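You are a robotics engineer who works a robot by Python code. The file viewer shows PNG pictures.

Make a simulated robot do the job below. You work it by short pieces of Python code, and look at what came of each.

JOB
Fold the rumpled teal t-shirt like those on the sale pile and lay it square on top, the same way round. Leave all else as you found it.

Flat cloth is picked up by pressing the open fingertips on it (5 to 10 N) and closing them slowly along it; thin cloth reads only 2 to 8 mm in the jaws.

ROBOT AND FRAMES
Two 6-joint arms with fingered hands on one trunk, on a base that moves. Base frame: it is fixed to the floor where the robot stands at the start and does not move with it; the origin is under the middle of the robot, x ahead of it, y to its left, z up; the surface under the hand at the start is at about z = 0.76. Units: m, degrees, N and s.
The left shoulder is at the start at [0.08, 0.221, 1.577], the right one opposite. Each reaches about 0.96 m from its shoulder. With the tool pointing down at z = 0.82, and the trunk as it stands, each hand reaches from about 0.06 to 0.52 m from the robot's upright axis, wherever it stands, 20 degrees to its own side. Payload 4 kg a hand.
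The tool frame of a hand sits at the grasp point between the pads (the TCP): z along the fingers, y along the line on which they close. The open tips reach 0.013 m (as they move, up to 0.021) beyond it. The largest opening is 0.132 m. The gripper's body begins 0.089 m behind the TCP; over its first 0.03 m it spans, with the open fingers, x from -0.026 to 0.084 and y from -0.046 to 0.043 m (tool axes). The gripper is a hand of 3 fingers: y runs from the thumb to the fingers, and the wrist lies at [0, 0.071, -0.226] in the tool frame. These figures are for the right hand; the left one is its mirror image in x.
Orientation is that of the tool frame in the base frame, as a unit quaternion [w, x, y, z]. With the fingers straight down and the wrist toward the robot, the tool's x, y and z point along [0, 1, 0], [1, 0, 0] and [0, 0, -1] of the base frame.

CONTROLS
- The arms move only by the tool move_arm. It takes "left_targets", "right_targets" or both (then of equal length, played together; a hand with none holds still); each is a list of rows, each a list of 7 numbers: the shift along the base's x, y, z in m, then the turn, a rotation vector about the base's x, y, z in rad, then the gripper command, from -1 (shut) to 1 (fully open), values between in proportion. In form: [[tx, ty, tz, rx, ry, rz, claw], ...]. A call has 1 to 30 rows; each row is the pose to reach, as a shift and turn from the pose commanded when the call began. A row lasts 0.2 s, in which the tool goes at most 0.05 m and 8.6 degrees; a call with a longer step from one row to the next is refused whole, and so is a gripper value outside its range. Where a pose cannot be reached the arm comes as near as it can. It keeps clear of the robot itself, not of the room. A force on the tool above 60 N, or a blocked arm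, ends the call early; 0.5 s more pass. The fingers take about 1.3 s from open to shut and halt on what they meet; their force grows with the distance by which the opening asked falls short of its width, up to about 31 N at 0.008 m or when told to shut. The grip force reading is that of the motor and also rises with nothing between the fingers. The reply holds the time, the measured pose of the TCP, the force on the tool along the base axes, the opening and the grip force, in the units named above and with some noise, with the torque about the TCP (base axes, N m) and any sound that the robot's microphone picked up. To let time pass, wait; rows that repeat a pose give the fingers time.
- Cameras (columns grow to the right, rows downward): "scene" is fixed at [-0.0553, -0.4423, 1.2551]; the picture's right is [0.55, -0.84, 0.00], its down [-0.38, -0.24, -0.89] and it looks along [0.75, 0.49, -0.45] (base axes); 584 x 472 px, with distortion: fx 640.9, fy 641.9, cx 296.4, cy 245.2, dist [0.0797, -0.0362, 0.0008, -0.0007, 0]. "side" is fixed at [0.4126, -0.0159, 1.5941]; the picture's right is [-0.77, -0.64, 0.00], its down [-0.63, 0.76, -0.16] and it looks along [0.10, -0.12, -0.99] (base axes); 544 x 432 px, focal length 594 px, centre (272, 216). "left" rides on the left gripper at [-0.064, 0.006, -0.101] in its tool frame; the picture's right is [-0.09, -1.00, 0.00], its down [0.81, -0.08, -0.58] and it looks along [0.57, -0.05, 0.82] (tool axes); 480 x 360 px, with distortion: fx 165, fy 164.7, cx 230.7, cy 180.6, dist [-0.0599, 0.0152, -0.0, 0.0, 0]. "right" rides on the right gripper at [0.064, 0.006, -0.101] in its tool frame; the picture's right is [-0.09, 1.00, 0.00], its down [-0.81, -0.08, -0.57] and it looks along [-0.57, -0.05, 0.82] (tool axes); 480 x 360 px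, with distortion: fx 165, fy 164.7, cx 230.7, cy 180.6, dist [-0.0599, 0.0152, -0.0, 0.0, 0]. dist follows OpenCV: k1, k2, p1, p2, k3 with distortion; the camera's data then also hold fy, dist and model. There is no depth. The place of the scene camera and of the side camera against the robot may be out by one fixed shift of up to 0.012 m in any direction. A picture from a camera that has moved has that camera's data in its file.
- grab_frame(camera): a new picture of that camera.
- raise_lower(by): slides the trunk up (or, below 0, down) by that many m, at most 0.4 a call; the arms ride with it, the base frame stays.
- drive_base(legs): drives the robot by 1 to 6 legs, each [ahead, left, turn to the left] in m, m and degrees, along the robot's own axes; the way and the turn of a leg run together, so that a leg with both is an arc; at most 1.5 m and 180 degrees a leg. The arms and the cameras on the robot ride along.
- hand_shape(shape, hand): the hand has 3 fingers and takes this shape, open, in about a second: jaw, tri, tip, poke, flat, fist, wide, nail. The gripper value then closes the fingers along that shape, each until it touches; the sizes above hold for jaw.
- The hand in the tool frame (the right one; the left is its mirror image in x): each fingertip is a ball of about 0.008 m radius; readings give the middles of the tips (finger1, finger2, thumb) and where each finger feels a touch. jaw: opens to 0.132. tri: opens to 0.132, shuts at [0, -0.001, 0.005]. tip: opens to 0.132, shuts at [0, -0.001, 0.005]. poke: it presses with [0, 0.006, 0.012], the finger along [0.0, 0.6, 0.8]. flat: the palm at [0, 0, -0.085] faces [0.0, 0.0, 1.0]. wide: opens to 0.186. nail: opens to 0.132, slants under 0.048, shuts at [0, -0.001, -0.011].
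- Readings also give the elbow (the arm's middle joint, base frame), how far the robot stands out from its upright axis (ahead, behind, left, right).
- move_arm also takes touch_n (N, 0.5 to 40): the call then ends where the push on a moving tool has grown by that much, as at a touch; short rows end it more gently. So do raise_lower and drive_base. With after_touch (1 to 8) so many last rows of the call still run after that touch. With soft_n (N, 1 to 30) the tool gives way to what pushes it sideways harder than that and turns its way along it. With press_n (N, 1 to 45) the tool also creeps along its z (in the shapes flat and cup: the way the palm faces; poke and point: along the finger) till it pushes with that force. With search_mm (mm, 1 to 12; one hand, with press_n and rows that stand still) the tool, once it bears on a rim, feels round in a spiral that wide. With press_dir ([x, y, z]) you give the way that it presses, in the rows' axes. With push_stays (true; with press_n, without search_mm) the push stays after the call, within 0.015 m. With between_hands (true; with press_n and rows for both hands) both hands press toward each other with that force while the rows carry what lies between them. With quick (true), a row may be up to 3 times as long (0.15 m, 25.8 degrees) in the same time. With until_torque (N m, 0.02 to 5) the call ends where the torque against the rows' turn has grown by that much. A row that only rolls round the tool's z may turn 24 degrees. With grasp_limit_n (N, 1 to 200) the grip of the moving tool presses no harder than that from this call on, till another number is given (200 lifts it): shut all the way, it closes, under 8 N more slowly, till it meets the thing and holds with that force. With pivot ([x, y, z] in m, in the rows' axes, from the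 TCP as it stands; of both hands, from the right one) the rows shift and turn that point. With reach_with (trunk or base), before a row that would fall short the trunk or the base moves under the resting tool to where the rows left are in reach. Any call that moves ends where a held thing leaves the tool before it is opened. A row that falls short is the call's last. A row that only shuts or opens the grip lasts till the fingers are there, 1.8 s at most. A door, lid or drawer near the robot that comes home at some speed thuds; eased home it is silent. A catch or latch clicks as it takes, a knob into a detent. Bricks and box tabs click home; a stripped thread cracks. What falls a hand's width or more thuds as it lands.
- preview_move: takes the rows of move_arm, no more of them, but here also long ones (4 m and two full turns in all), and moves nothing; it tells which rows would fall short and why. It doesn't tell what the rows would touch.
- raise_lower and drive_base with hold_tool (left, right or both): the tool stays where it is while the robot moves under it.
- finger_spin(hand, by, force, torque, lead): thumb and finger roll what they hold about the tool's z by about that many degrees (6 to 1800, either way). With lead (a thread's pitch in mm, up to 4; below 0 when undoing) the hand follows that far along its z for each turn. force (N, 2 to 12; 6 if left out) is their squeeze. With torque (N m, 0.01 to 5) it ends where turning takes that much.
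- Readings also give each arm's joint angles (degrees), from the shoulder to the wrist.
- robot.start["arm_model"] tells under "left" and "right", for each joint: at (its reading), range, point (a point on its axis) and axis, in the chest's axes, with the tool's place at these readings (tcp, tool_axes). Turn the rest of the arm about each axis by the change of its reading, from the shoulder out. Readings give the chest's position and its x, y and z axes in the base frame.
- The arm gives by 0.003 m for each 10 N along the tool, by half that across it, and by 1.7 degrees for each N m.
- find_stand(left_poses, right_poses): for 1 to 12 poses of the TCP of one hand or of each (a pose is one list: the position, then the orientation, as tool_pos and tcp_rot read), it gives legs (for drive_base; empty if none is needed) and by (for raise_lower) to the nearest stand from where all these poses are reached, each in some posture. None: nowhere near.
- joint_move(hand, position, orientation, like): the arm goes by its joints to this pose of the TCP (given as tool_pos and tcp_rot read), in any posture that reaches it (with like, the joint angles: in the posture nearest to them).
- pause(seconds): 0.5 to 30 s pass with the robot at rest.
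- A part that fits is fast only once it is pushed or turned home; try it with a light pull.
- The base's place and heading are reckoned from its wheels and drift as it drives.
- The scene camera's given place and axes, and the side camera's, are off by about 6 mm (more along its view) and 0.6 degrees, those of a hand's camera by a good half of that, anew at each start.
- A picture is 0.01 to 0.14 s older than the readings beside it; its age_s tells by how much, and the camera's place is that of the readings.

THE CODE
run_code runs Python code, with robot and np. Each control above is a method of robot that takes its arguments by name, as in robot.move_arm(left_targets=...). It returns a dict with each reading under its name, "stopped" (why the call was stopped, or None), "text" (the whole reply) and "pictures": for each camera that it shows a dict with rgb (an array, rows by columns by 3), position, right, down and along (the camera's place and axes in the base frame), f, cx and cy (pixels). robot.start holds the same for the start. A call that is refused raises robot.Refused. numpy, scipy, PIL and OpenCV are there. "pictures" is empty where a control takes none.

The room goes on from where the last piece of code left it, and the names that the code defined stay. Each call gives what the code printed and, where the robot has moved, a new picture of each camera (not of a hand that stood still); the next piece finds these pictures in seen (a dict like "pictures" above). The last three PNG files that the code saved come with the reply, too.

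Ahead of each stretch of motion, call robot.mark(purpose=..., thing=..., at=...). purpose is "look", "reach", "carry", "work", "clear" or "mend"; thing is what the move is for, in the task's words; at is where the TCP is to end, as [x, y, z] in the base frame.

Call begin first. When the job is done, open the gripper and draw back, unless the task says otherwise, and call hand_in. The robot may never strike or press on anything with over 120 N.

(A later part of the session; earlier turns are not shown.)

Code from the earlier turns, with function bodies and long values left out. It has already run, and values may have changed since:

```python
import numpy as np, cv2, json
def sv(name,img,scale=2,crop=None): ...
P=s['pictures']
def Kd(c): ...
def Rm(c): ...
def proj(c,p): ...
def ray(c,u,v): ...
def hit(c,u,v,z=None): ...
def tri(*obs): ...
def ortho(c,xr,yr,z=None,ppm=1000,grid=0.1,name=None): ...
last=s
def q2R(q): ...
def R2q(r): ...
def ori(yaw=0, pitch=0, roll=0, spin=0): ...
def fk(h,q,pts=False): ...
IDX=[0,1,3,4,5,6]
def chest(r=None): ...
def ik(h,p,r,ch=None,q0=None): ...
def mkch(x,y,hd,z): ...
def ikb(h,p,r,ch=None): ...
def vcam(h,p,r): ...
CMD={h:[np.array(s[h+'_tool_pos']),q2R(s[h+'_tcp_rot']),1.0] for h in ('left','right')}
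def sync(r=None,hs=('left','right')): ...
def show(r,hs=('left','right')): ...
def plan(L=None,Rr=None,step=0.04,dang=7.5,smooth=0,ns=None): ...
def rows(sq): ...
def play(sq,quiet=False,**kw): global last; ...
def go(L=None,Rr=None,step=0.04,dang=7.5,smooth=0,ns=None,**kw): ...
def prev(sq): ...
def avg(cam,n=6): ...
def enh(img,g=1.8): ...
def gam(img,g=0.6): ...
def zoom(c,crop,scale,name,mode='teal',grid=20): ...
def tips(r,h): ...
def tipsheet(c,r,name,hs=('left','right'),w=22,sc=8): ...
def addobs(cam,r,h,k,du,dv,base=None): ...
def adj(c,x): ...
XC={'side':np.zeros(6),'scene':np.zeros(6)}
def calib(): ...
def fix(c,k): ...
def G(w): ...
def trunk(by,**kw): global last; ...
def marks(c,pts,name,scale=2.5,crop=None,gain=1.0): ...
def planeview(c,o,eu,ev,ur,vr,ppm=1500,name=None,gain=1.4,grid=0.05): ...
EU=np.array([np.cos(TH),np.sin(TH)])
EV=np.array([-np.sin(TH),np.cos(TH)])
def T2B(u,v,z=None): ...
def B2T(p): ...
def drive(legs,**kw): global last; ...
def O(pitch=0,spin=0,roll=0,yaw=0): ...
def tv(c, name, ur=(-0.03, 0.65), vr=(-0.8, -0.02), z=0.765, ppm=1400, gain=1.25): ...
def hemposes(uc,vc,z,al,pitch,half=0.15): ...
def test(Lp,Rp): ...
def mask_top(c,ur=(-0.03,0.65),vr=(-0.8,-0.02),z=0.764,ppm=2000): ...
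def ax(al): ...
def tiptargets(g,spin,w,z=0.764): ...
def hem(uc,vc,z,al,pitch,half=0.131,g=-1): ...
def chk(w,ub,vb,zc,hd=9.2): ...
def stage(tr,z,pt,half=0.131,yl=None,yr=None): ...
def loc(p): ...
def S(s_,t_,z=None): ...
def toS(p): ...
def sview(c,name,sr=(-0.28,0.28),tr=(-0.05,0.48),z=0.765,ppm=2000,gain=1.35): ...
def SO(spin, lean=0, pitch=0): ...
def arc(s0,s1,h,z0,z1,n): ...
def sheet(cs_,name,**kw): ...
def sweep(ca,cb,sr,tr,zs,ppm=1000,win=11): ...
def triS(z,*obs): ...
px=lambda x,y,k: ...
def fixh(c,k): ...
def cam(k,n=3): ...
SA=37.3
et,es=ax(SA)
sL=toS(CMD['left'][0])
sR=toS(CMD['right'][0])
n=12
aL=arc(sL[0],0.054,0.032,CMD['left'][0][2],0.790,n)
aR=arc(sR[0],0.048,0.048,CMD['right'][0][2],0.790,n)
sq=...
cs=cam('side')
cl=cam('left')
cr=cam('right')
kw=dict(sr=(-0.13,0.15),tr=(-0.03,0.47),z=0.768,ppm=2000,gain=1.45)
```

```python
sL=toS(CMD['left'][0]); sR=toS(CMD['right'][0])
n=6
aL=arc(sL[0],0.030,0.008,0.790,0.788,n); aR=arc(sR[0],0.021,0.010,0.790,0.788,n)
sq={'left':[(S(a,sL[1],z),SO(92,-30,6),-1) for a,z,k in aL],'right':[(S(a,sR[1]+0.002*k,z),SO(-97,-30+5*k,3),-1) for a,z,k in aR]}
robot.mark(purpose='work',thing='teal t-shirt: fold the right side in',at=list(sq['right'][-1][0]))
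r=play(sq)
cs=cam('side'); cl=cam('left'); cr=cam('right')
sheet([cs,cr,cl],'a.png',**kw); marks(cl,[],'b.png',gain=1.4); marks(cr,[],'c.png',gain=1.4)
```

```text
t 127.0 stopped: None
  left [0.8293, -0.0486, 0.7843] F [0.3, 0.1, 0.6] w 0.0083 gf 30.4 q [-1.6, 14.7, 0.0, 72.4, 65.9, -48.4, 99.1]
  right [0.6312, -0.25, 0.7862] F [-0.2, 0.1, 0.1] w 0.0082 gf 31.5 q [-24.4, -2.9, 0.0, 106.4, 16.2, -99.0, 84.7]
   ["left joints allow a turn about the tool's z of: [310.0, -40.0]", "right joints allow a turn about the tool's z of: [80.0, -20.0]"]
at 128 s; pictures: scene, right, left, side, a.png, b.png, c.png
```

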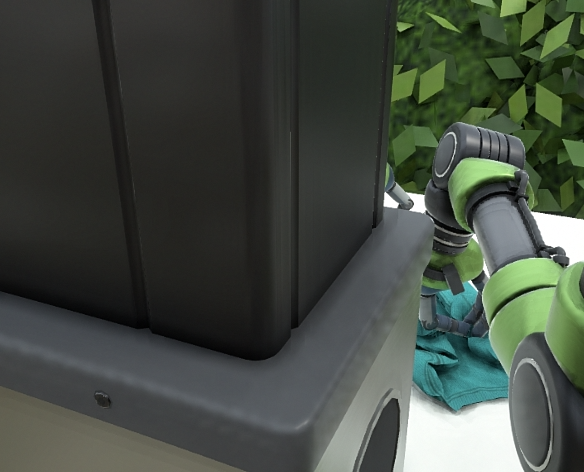

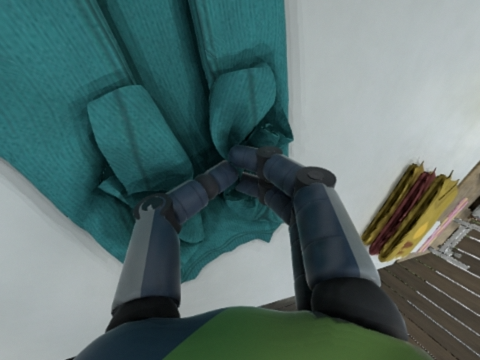

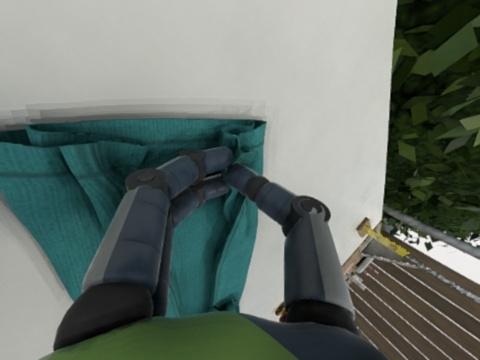

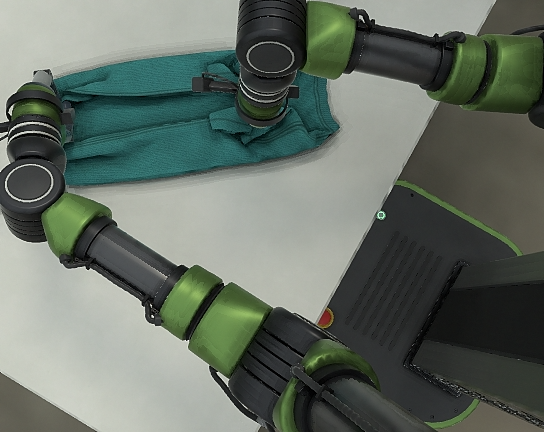

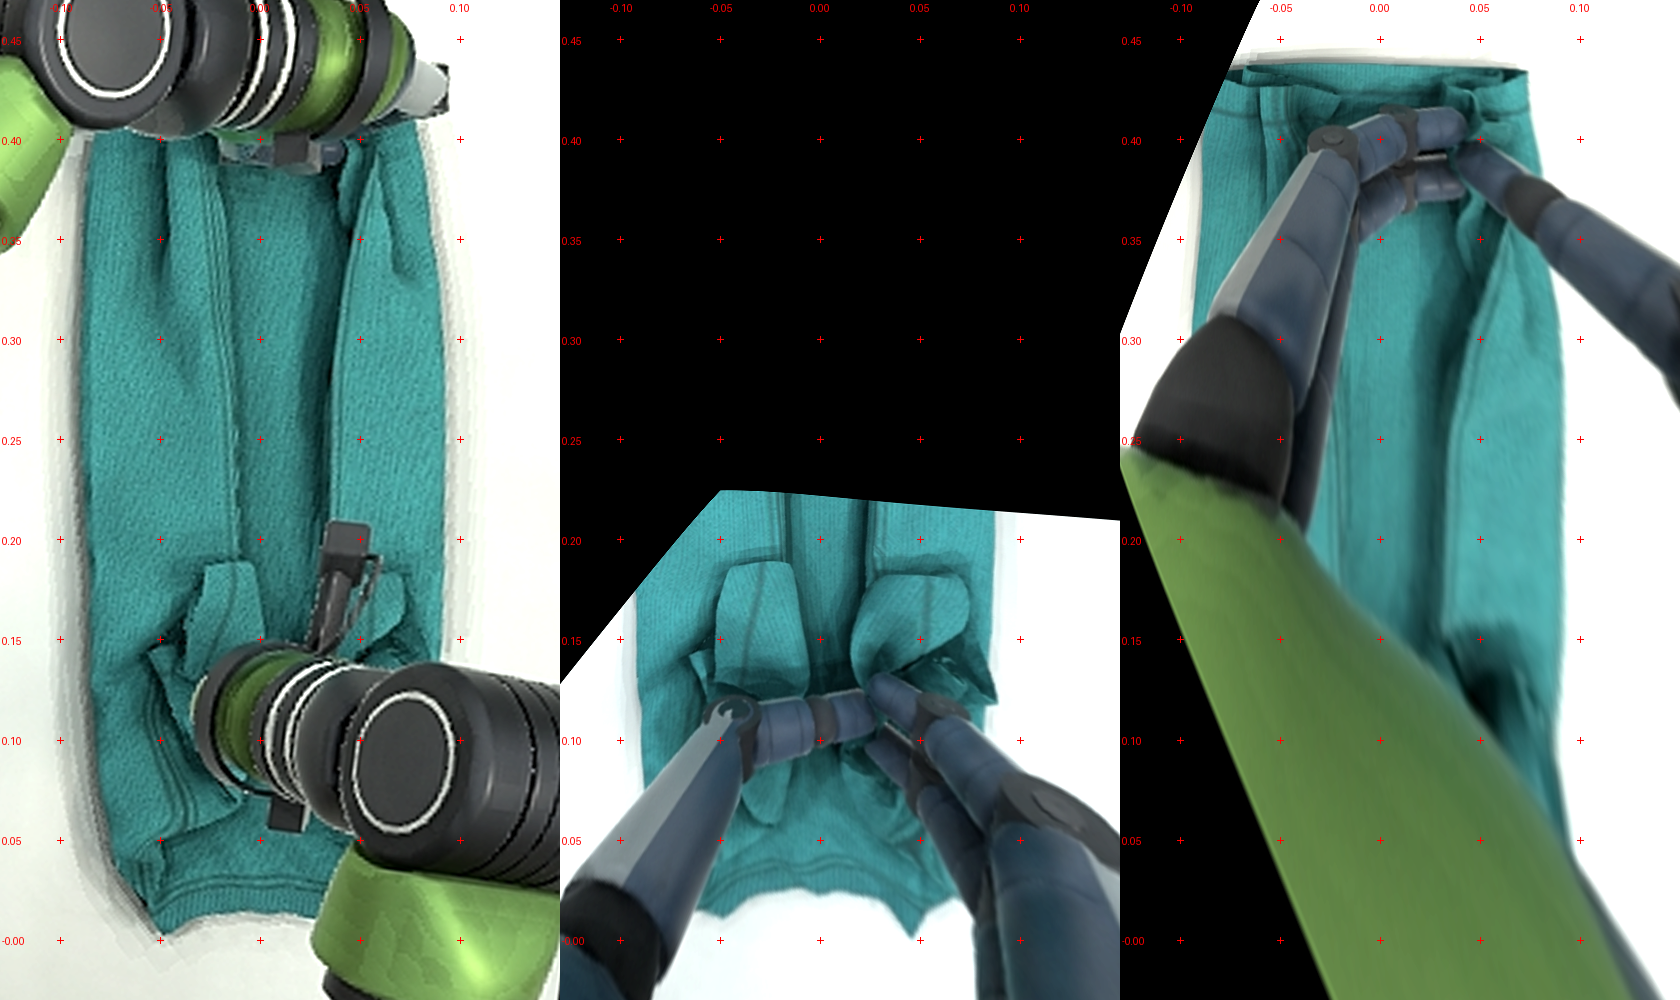

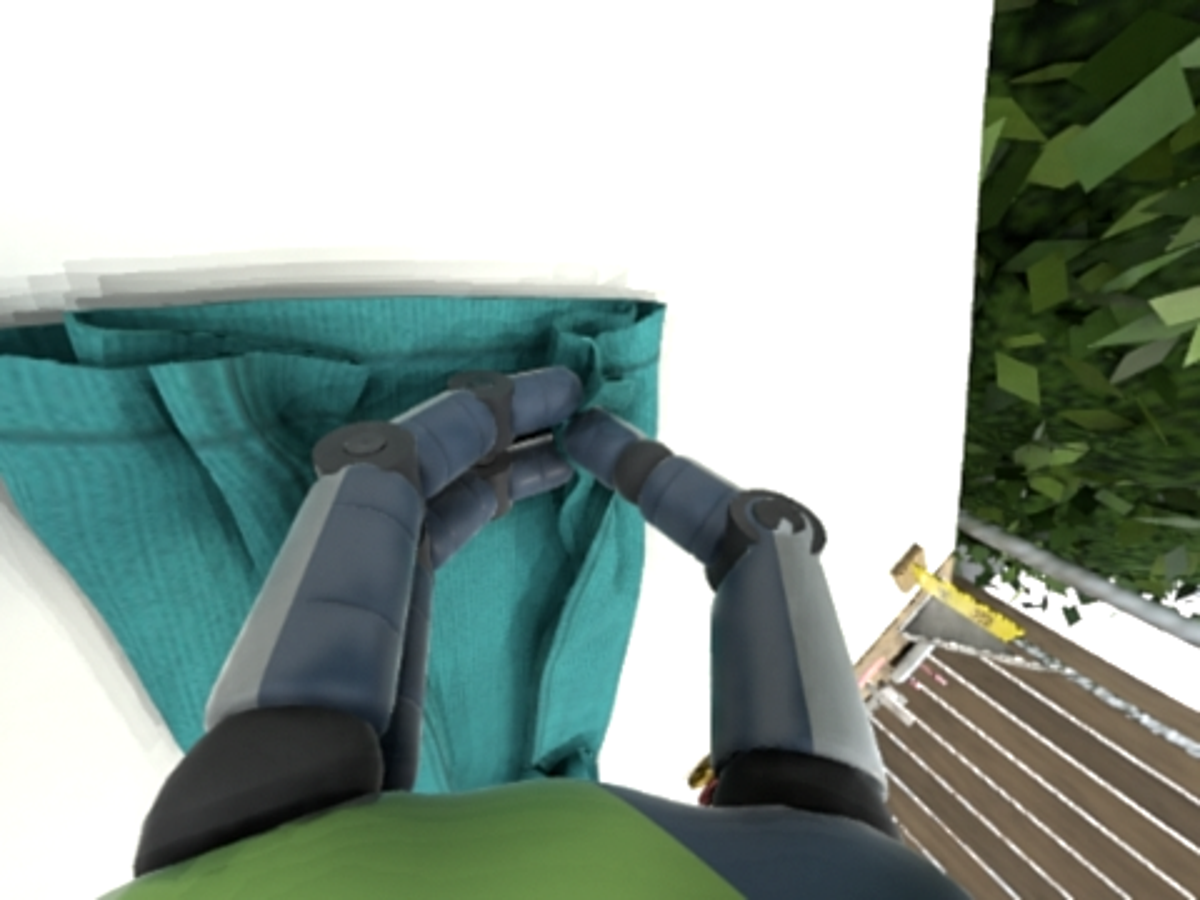

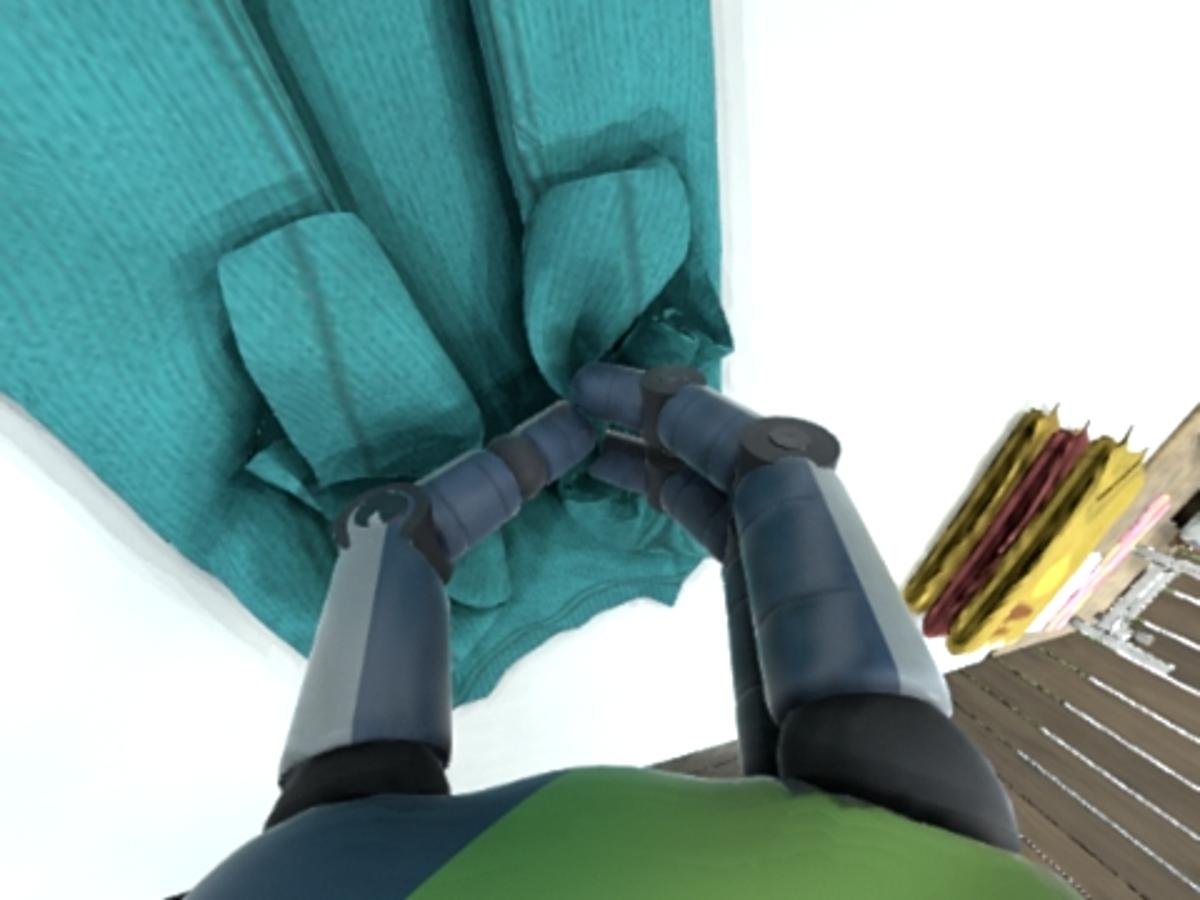

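```python
robot.mark(purpose='clear',thing='teal t-shirt',at=list(S(0.09,0.07,0.88)))
sL=toS(CMD['left'][0]); sR=toS(CMD['right'][0])
Lw=[(S(sL[0]-0.002,sL[1],0.790),SO(92,-26,6),G(0.024)),(S(sL[0]-0.008,sL[1],0.825),SO(92,-18,8),G(0.026)),(S(-0.08,0.33,0.89),SO(92,-8,20),G(0.03))]
Rw=[(S(sR[0],sR[1],0.790),SO(-97,-22,3),G(0.026)),(S(sR[0],sR[1],0.828),SO(-102,-15,6),G(0.03)),(S(0.09,0.08,0.88),SO(-135,0,15),G(0.03))]
sq=plan(L=Lw,Rr=Rw,step=0.025,ns=[4,3,3]); prev(sq)
r=play(sq)
cs=cam('side'); cl=cam('left'); cr=cam('right')
sheet([cs,cr,cl],'a.png',**kw); marks(cl,[],'b.png',gain=1.4); marks(cr,[],'c.png',gain=1.4)
```

```text
13 rows; every row is in reach
left fingertips at the last pose, as now bent (base frame): [[0.704, -0.013, 0.887], [0.689, -0.031, 0.879], [0.704, -0.031, 0.887]]
right fingertips at the last pose, as now bent (base frame): [[0.668, -0.331, 0.875], [0.644, -0.333, 0.87], [0.655, -0.322, 0.878]]
t 131.3 stopped: None
  left [0.6995, -0.026, 0.8887] F [0.0, -0.1, 1.0] w 0.0294 gf 0.1 q [-10.2, -1.6, 0.0, 116.7, 19.5, -67.0, 131.8]
  right [0.6547, -0.3275, 0.8762] F [0.0, 0.3, -0.9] w 0.0297 gf 0.0 q [8.2, -5.7, 0.0, 120.0, 51.4, -98.8, 100.5]
   ["left joints allow a turn about the tool's z of: [70.0, -30.0]", "right joints allow a turn about the tool's z of: [70.0, -20.0]"]
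at 131 s; pictures: scene, right, left, side, a.png, b.png, c.png
```

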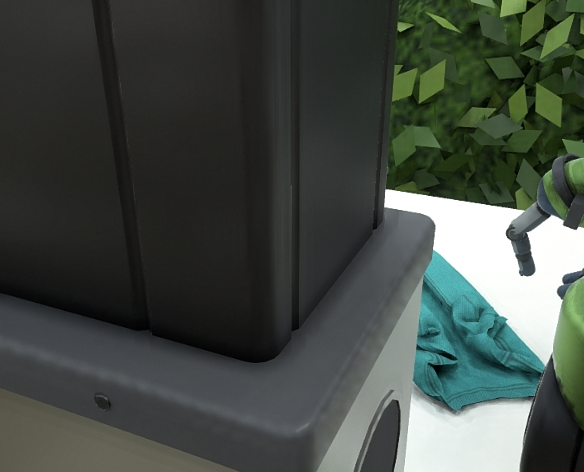

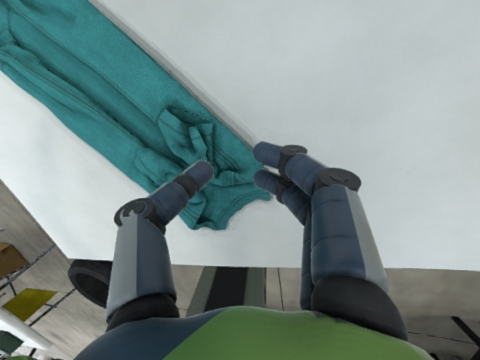

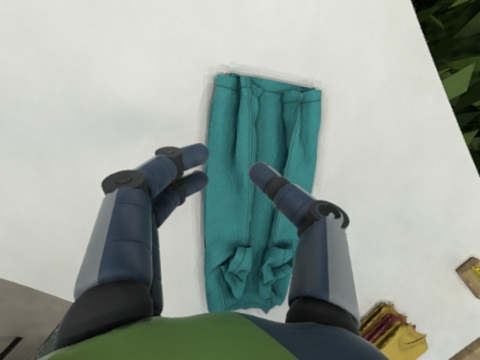

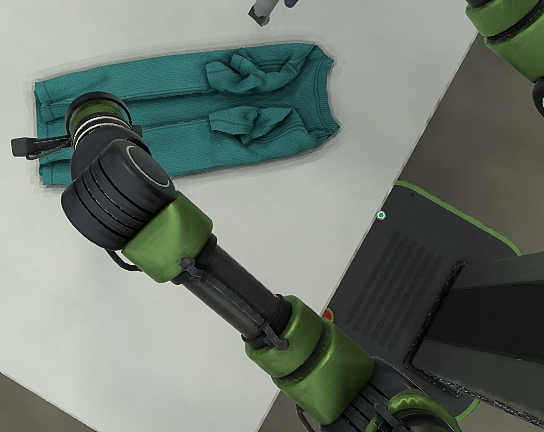

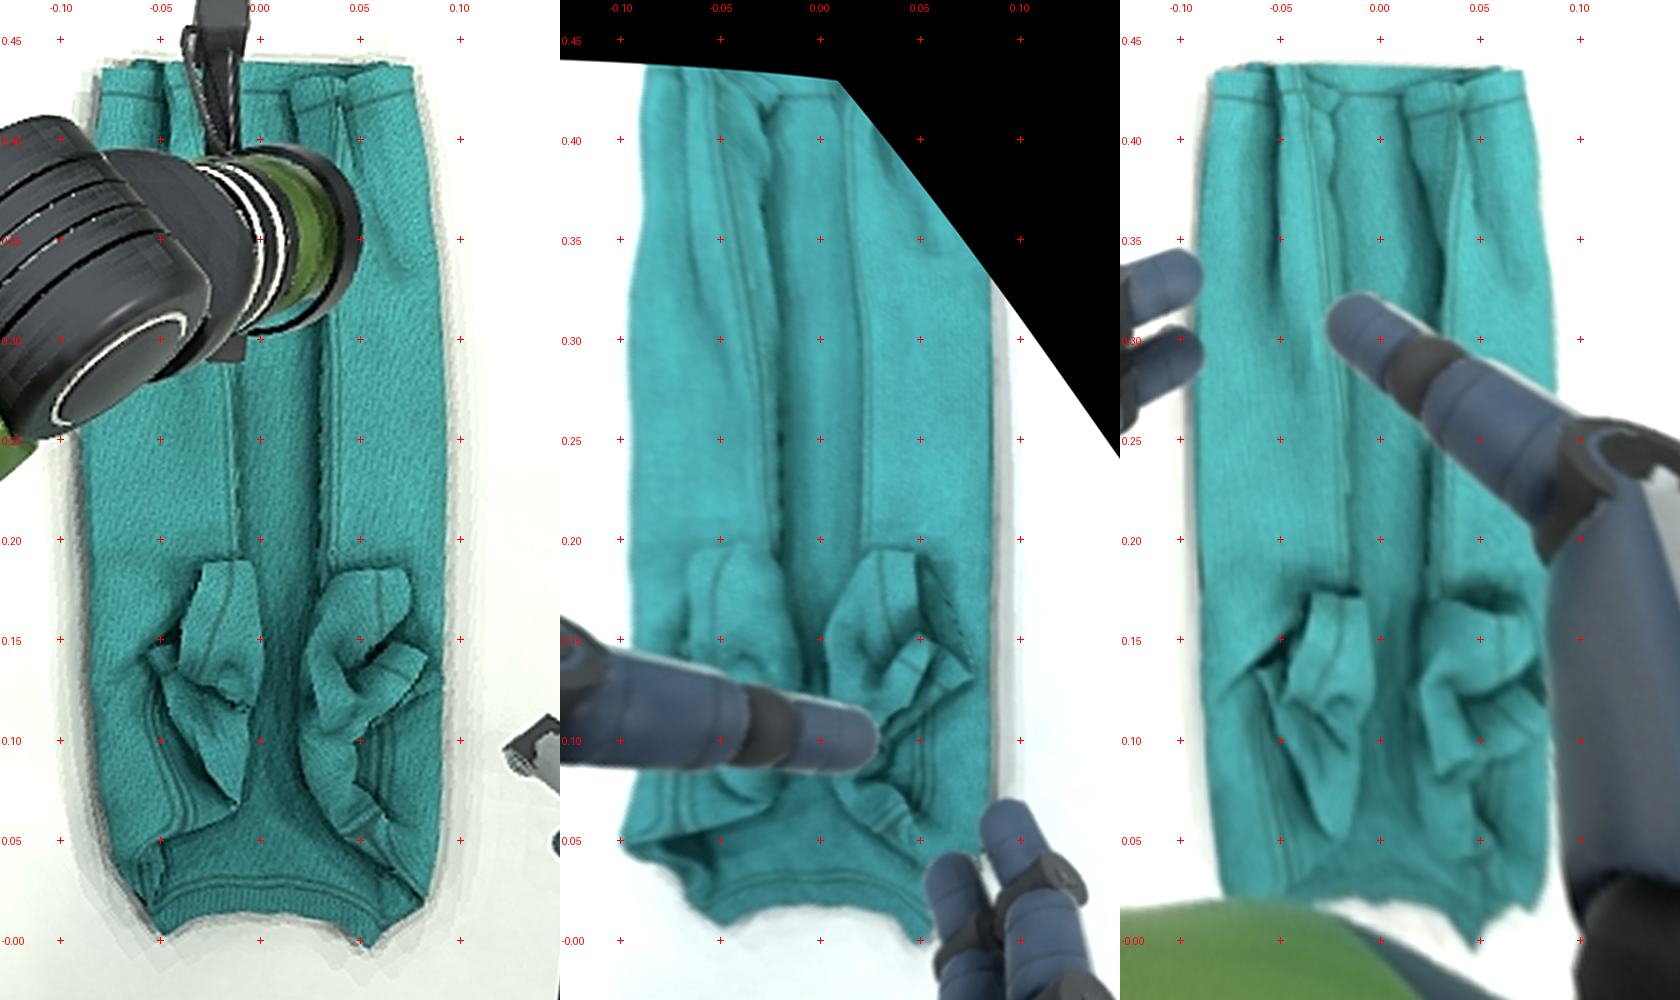

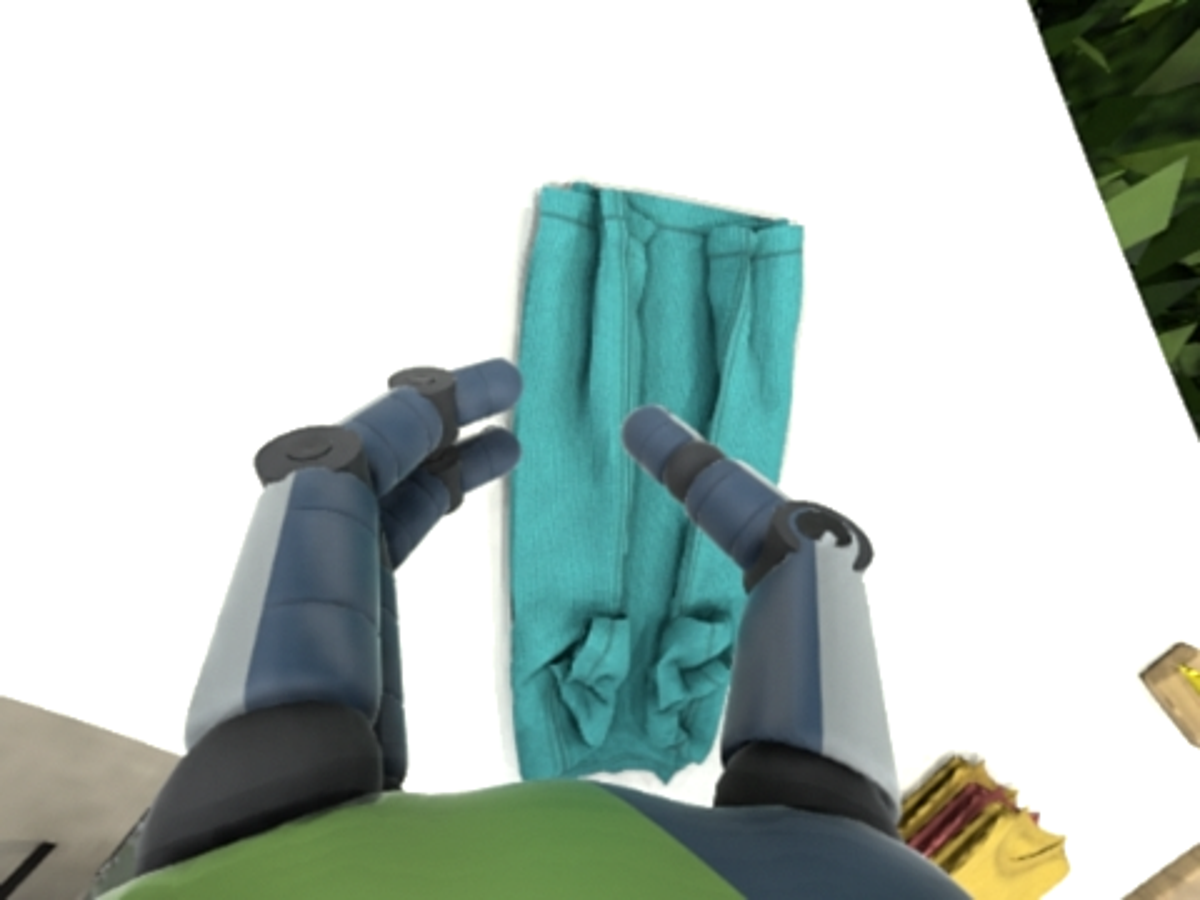

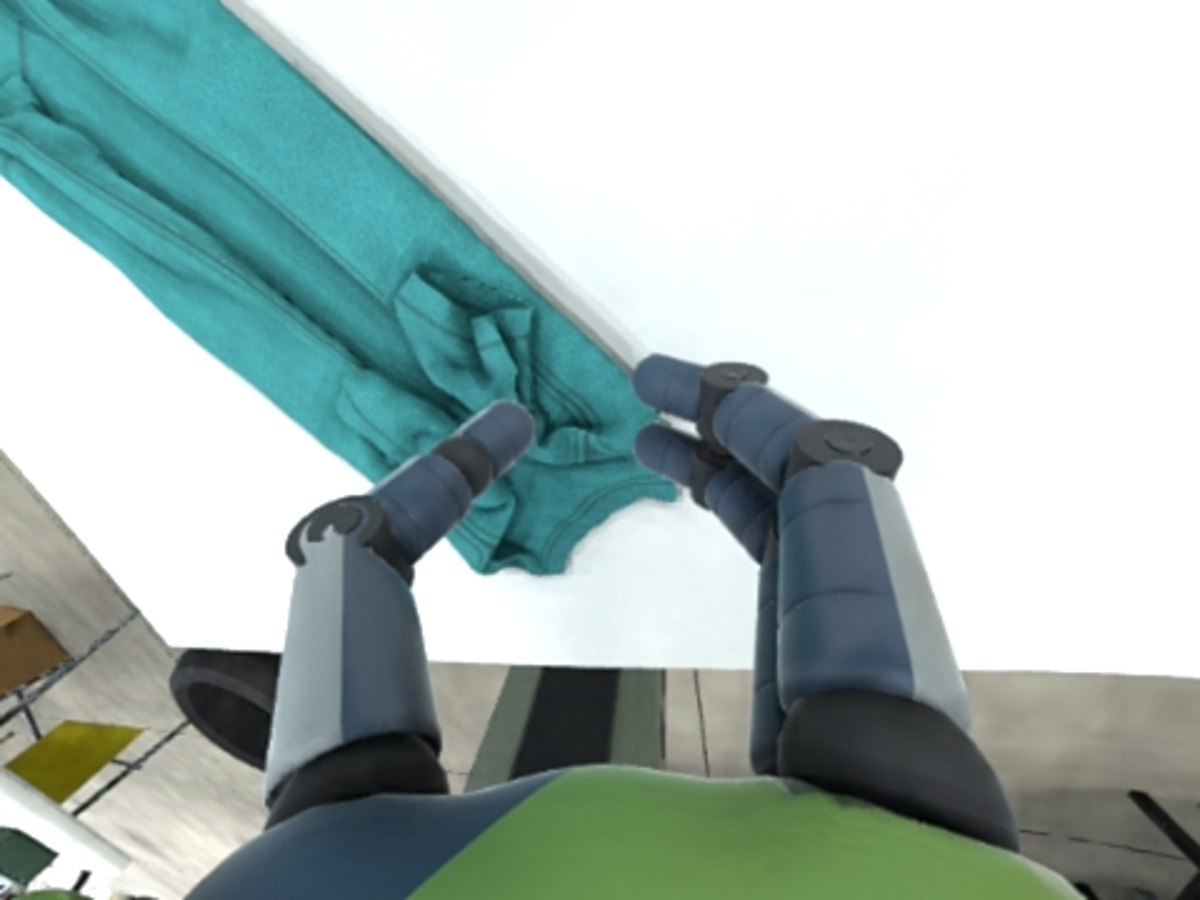

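```python
c0s=fix(P['scene'],'scene')
print([B2T(hit(c0s,275,453,z=z)).round(2) for z in (0.3,0.23,0.15)],[B2T(hit(c0s,240,458,z=z)).round(2) for z in (0.3,0.23,0.15)])
def pair(t,z,pt,half=0.066,sp=95,ln=8,g=-1,ds=0.0,dt=0.0):
    return (S(ds-half,t+dt,z),SO(sp,-ln,pt),g),(S(ds+half,t-dt,z),SO(-sp,ln,pt),g)
def chk2(w,b,hd,zc):
    bb=T2B(*b); ch=mkch(bb[0],bb[1],10+hd,zc)
    a=ik('left',w[0][0],w[0][1],ch,[-15,0,0,90,35,-70,100]); c=ik('right',w[1][0],w[1][1],ch,[-15,0,0,90,35,-70,100])
    return '%s %s | %s %s'%(a[0][IDX].astype(int),a[1],c[0][IDX].astype(int),c[1])
for hd,tb,sb,zc in ((37,-0.40,0,1.45),(25,-0.40,-0.06,1.45),(25,-0.40,-0.06,1.42)):
    b=S(sb,tb); print('stand',hd,b.round(3),zc)
    for t,z,pt in ((0.04,0.778,35),(0.05,0.88,30),(0.07,0.98,20),(0.15,0.89,0),(0.21,0.815,-18),(0.19,0.778,10),(0.12,1.08,50)):
        print('  ',t,z,pt,chk2(pair(t,z,pt),b,hd,zc))
```

```text
[array([ 0.39, -0.17]), array([ 0.45, -0.13]), array([ 0.52, -0.1 ])] [array([ 0.35, -0.11]), array([ 0.41, -0.07]), array([ 0.48, -0.03])]
stand 37 [-0.183 -0.814] 1.45
   0.04 0.778 35 [-13 -18  91  62 -45  57] 0.0 | [-13 -17  91  62 -45  57] 0.0
   0.05 0.88 30 [-11 -18 111  48 -60  81] 0.0 | [-12 -17 110  48 -60  81] 0.0
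   0.07 0.98 20 [ -9  -7 121  43 -83 103] 0.0 | [-10  -7 121  44 -83 103] 0.0
   0.15 0.89 0 [ -6  14  84  47 -87 104] 0.0 | [ -7  14  83  47 -87 104] 0.0
   0.21 0.815 -18 [ -5  48  12  51 -74  87] 9.4 | [ -6  48  12  51 -73  87] 10.8
   0.19 0.778 10 [ -6  17  59  51 -66  80] 0.0 | [ -7  18  58  52 -66  80] 0.0
   0.12 1.08 50 [-11 -11 131  43 -67  85] 0.0 | [-11 -11 131  43 -67  85] 0.0
stand 25 [-0.219 -0.766] 1.45
   0.04 0.778 35 [-14 -22  94  60 -34  65] 0.0 | [-13 -11  86  62 -56  51] 0.0
   0.05 0.88 30 [-11 -22 114  43 -51  90] 0.0 | [-13 -11 105  52 -69  74] 0.0
   0.07 0.98 20 [ -7 -12 126  39 -77 109] 0.0 | [-13   0 114  48 -89  97] 0.0
   0.15 0.89 0 [  0   8  92  46 -84 109] 0.0 | [-13  21  73  48 -89  97] 0.0
   0.21 0.815 -18 [  3  34  37  50 -80 100] 0.0 | [-13  50  12  49 -73  84] 35.5
   0.19 0.778 10 [  0  11  68  50 -64  86] 0.0 | [-13  28  42  53 -67  71] 0.0
   0.12 1.08 50 [-10 -16 135  34 -60  93] 0.0 | [-13  -4 124  50 -73  79] 0.0
stand 25 [-0.219 -0.766] 1.42
   0.04 0.778 35 [-14 -23 101  54 -36  72] 0.0 | [-13 -13  93  60 -58  57] 0.0
   0.05 0.88 30 [-11 -23 119  40 -55  94] 0.0 | [-13 -11 110  51 -72  78] 0.0
   0.07 0.98 20 [ -7 -11 130  38 -82 113] 0.0 | [-13   1 118  48 -92 101] 0.0
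   0.15 0.89 0 [  0   8  96  45 -88 113] 0.0 | [-13  21  78  48 -93 101] 0.0
   0.21 0.815 -18 [  3  31  48  49 -85 106] 0.0 | [-13  52  12  49 -76  86] 24.4
   0.19 0.778 10 [  0   9  75  48 -67  91] 0.0 | [-13  25  52  51 -72  77] 0.0
   0.12 1.08 50 [-10 -14 139  32 -65  97] 0.0 | [-13  -2 127  49 -77  83] 0.0
at 131 s; pictures: none, as the robot has not moved
```

```python
def leg_to(u,v,hd):
    x,y,h=last['robot x, y, heading']; D=T2B(u,v)-[x,y]; th=np.radians(10+hd-h); a=-(np.radians(h)+th/2)
    d=np.array([[np.cos(a),-np.sin(a)],[np.sin(a),np.cos(a)]])@D/np.sinc(th/2/np.pi)
    return [float(d[0]),float(d[1]),float(np.degrees(th))]
b=S(0,-0.395); lg=leg_to(b[0],b[1],37.3); print(lg)
robot.mark(purpose='reach',thing='teal t-shirt shoulders',at=list(S(0.066,0.04,0.778)))
r=trunk(0.07)
r=drive([lg])
print(toS(r['left_tool_pos']),toS(r['right_tool_pos']))
w=pair(0.03,0.85,30,half=0.078,g=G(0.026))
sq=plan(L=[w[0]],Rr=[w[1]],step=0.03); prev(sq)
cs=cam('side'); cl=cam('left'); cr=cam('right'); cc=cam('scene')
sheet([cs,cr,cl],'a.png',**kw)
```

```text
[-0.10287820111705913, -0.3827905446879798, 37.9]
t 132.7 stopped: None
  left [0.7004, -0.0268, 0.9574] F [0.3, 0.0, 1.6] w 0.0294 gf 0.1 q [-10.2, -1.7, 0.0, 116.8, 19.4, -67.0, 131.9]
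  right [0.6545, -0.3268, 0.9448] F [-0.3, -0.4, 1.1] w 0.0297 gf 0.1 q [8.2, -5.9, 0.0, 120.0, 51.3, -98.7, 100.3]
chest [0.1782, -0.2384, 1.4227]
t 135.7 stopped: None
  left [0.549, -0.1247, 0.9584] F [0.1, 0.4, -0.4] w 0.0294 gf 0.1 q [-10.2, -1.7, 0.0, 116.9, 19.4, -67.1, 131.9]
  right [0.6936, -0.3909, 0.9462] F [-0.1, -0.2, -0.2] w 0.0297 gf 0.1 q [8.3, -5.9, 0.0, 120.1, 51.4, -98.8, 100.4]
base [0.2567, -0.6095, 46.5] T [-0.189 -0.804] chest [0.2602, -0.6072, 1.4233]
[-0.12558142  0.15577681] [0.16121333 0.05820443]
6 rows; every row is in reach
left fingertips at the last pose, as now bent (base frame): [[0.49, -0.223, 0.846], [0.477, -0.24, 0.836], [0.517, -0.264, 0.85]]
right fingertips at the last pose, as now bent (base frame): [[0.639, -0.361, 0.847], [0.623, -0.375, 0.836], [0.597, -0.337, 0.85]]
at 136 s; pictures: scene, right, left, side, a.png
```

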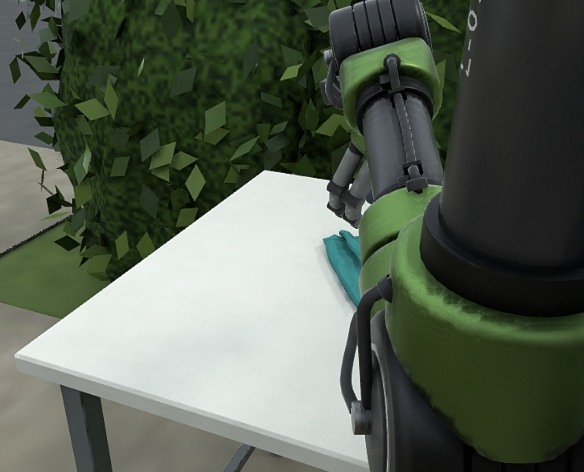

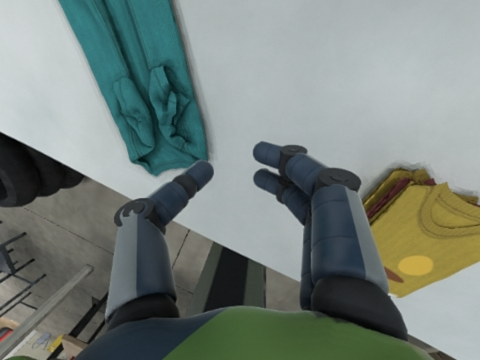

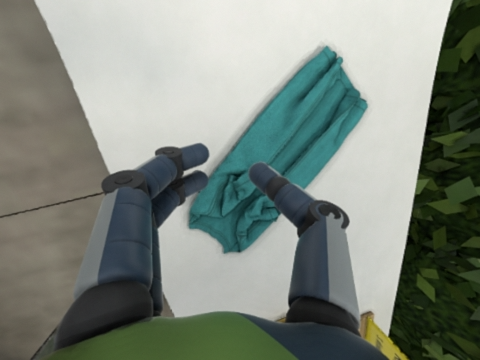

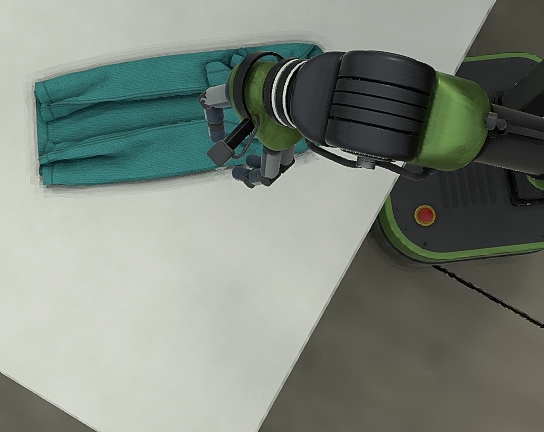

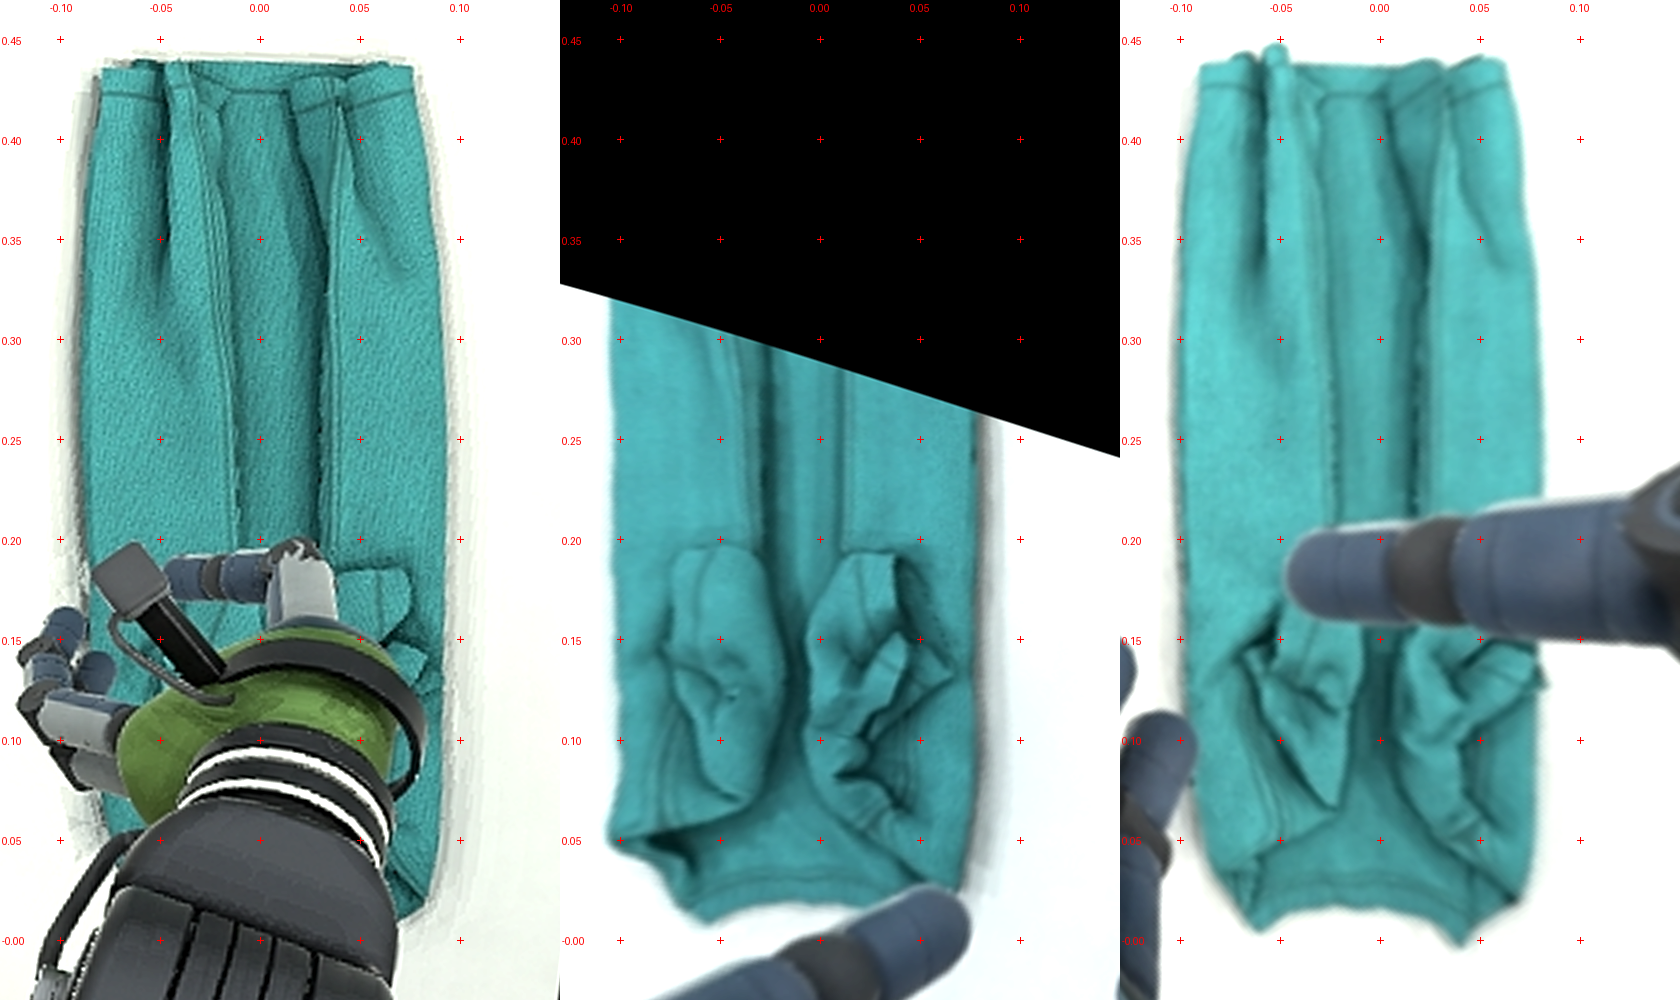

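```python
def vec(ds,dt): d=ds*es+dt*et; return np.r_[d[0]*EU+d[1]*EV,0]
XC['side']=XC['side']+np.r_[vec(-0.011,0.002),0,0,0]; XC['scene']=XC['scene']+np.r_[vec(-0.011,0.002),0,0,0]
S0=S(-0.008,0.002)
w=pair(0.04,0.825,30,half=0.074,sp=108,ln=6,g=G(0.022),dt=0.005)
sq=plan(L=[w[0]],Rr=[w[1]],step=0.03); 
ex=[pair(0.047,0.777,30,half=0.071,sp=108,ln=6,dt=0.005),pair(0.05,0.777,30,half=0.06,sp=108,ln=6,dt=0.005),pair(0.07,0.98,18,half=0.06,sp=108,ln=8,dt=0.005),pair(0.21,0.82,-20,half=0.06,sp=108,ln=8,dt=0.005)]
prev({'left':sq['left']+[(e[0][0],e[0][1],G(0.022) if i==0 else -1) for i,e in enumerate(ex)],'right':sq['right']+[(e[1][0],e[1][1],G(0.022) if i==0 else -1) for i,e in enumerate(ex)]})
robot.mark(purpose='reach',thing='teal t-shirt shoulders',at=list(S(0.071,0.042,0.778)))
r=play(sq)
cs=cam('side'); cl=cam('left'); cr=cam('right')
sheet([cl,cr],'a.png',sr=(-0.12,0.12),tr=(-0.03,0.22),z=0.77,ppm=3400,gain=1.5); marks(cl,[],'b.png',gain=1.4); marks(cr,[],'c.png',gain=1.4)
```

```text
10 rows; every row is in reach
left fingertips at the last pose, as now bent (base frame): [[0.615, -0.101, 0.809], [0.606, -0.121, 0.819], [0.654, -0.129, 0.816]]
right fingertips at the last pose, as now bent (base frame): [[0.733, -0.223, 0.81], [0.713, -0.234, 0.819], [0.702, -0.187, 0.816]]
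t 137.4 stopped: None
  left [0.5064, -0.2341, 0.8249] F [-0.3, 0.4, -0.9] w 0.0235 gf 0.0 q [-13.2, -21.3, 0.0, 108.1, 49.0, -45.4, 87.6]
  right [0.6099, -0.3421, 0.8244] F [0.1, -0.5, 0.0] w 0.0216 gf 0.1 q [-14.3, -21.7, 0.0, 108.3, 49.7, -46.0, 86.7]
   ["left joints allow a turn about the tool's z of: [300.0, -30.0]", "right joints allow a turn about the tool's z of: [30.0, -300.0]"]
at 137 s; pictures: scene, right, left, side, a.png, b.png, c.png
```

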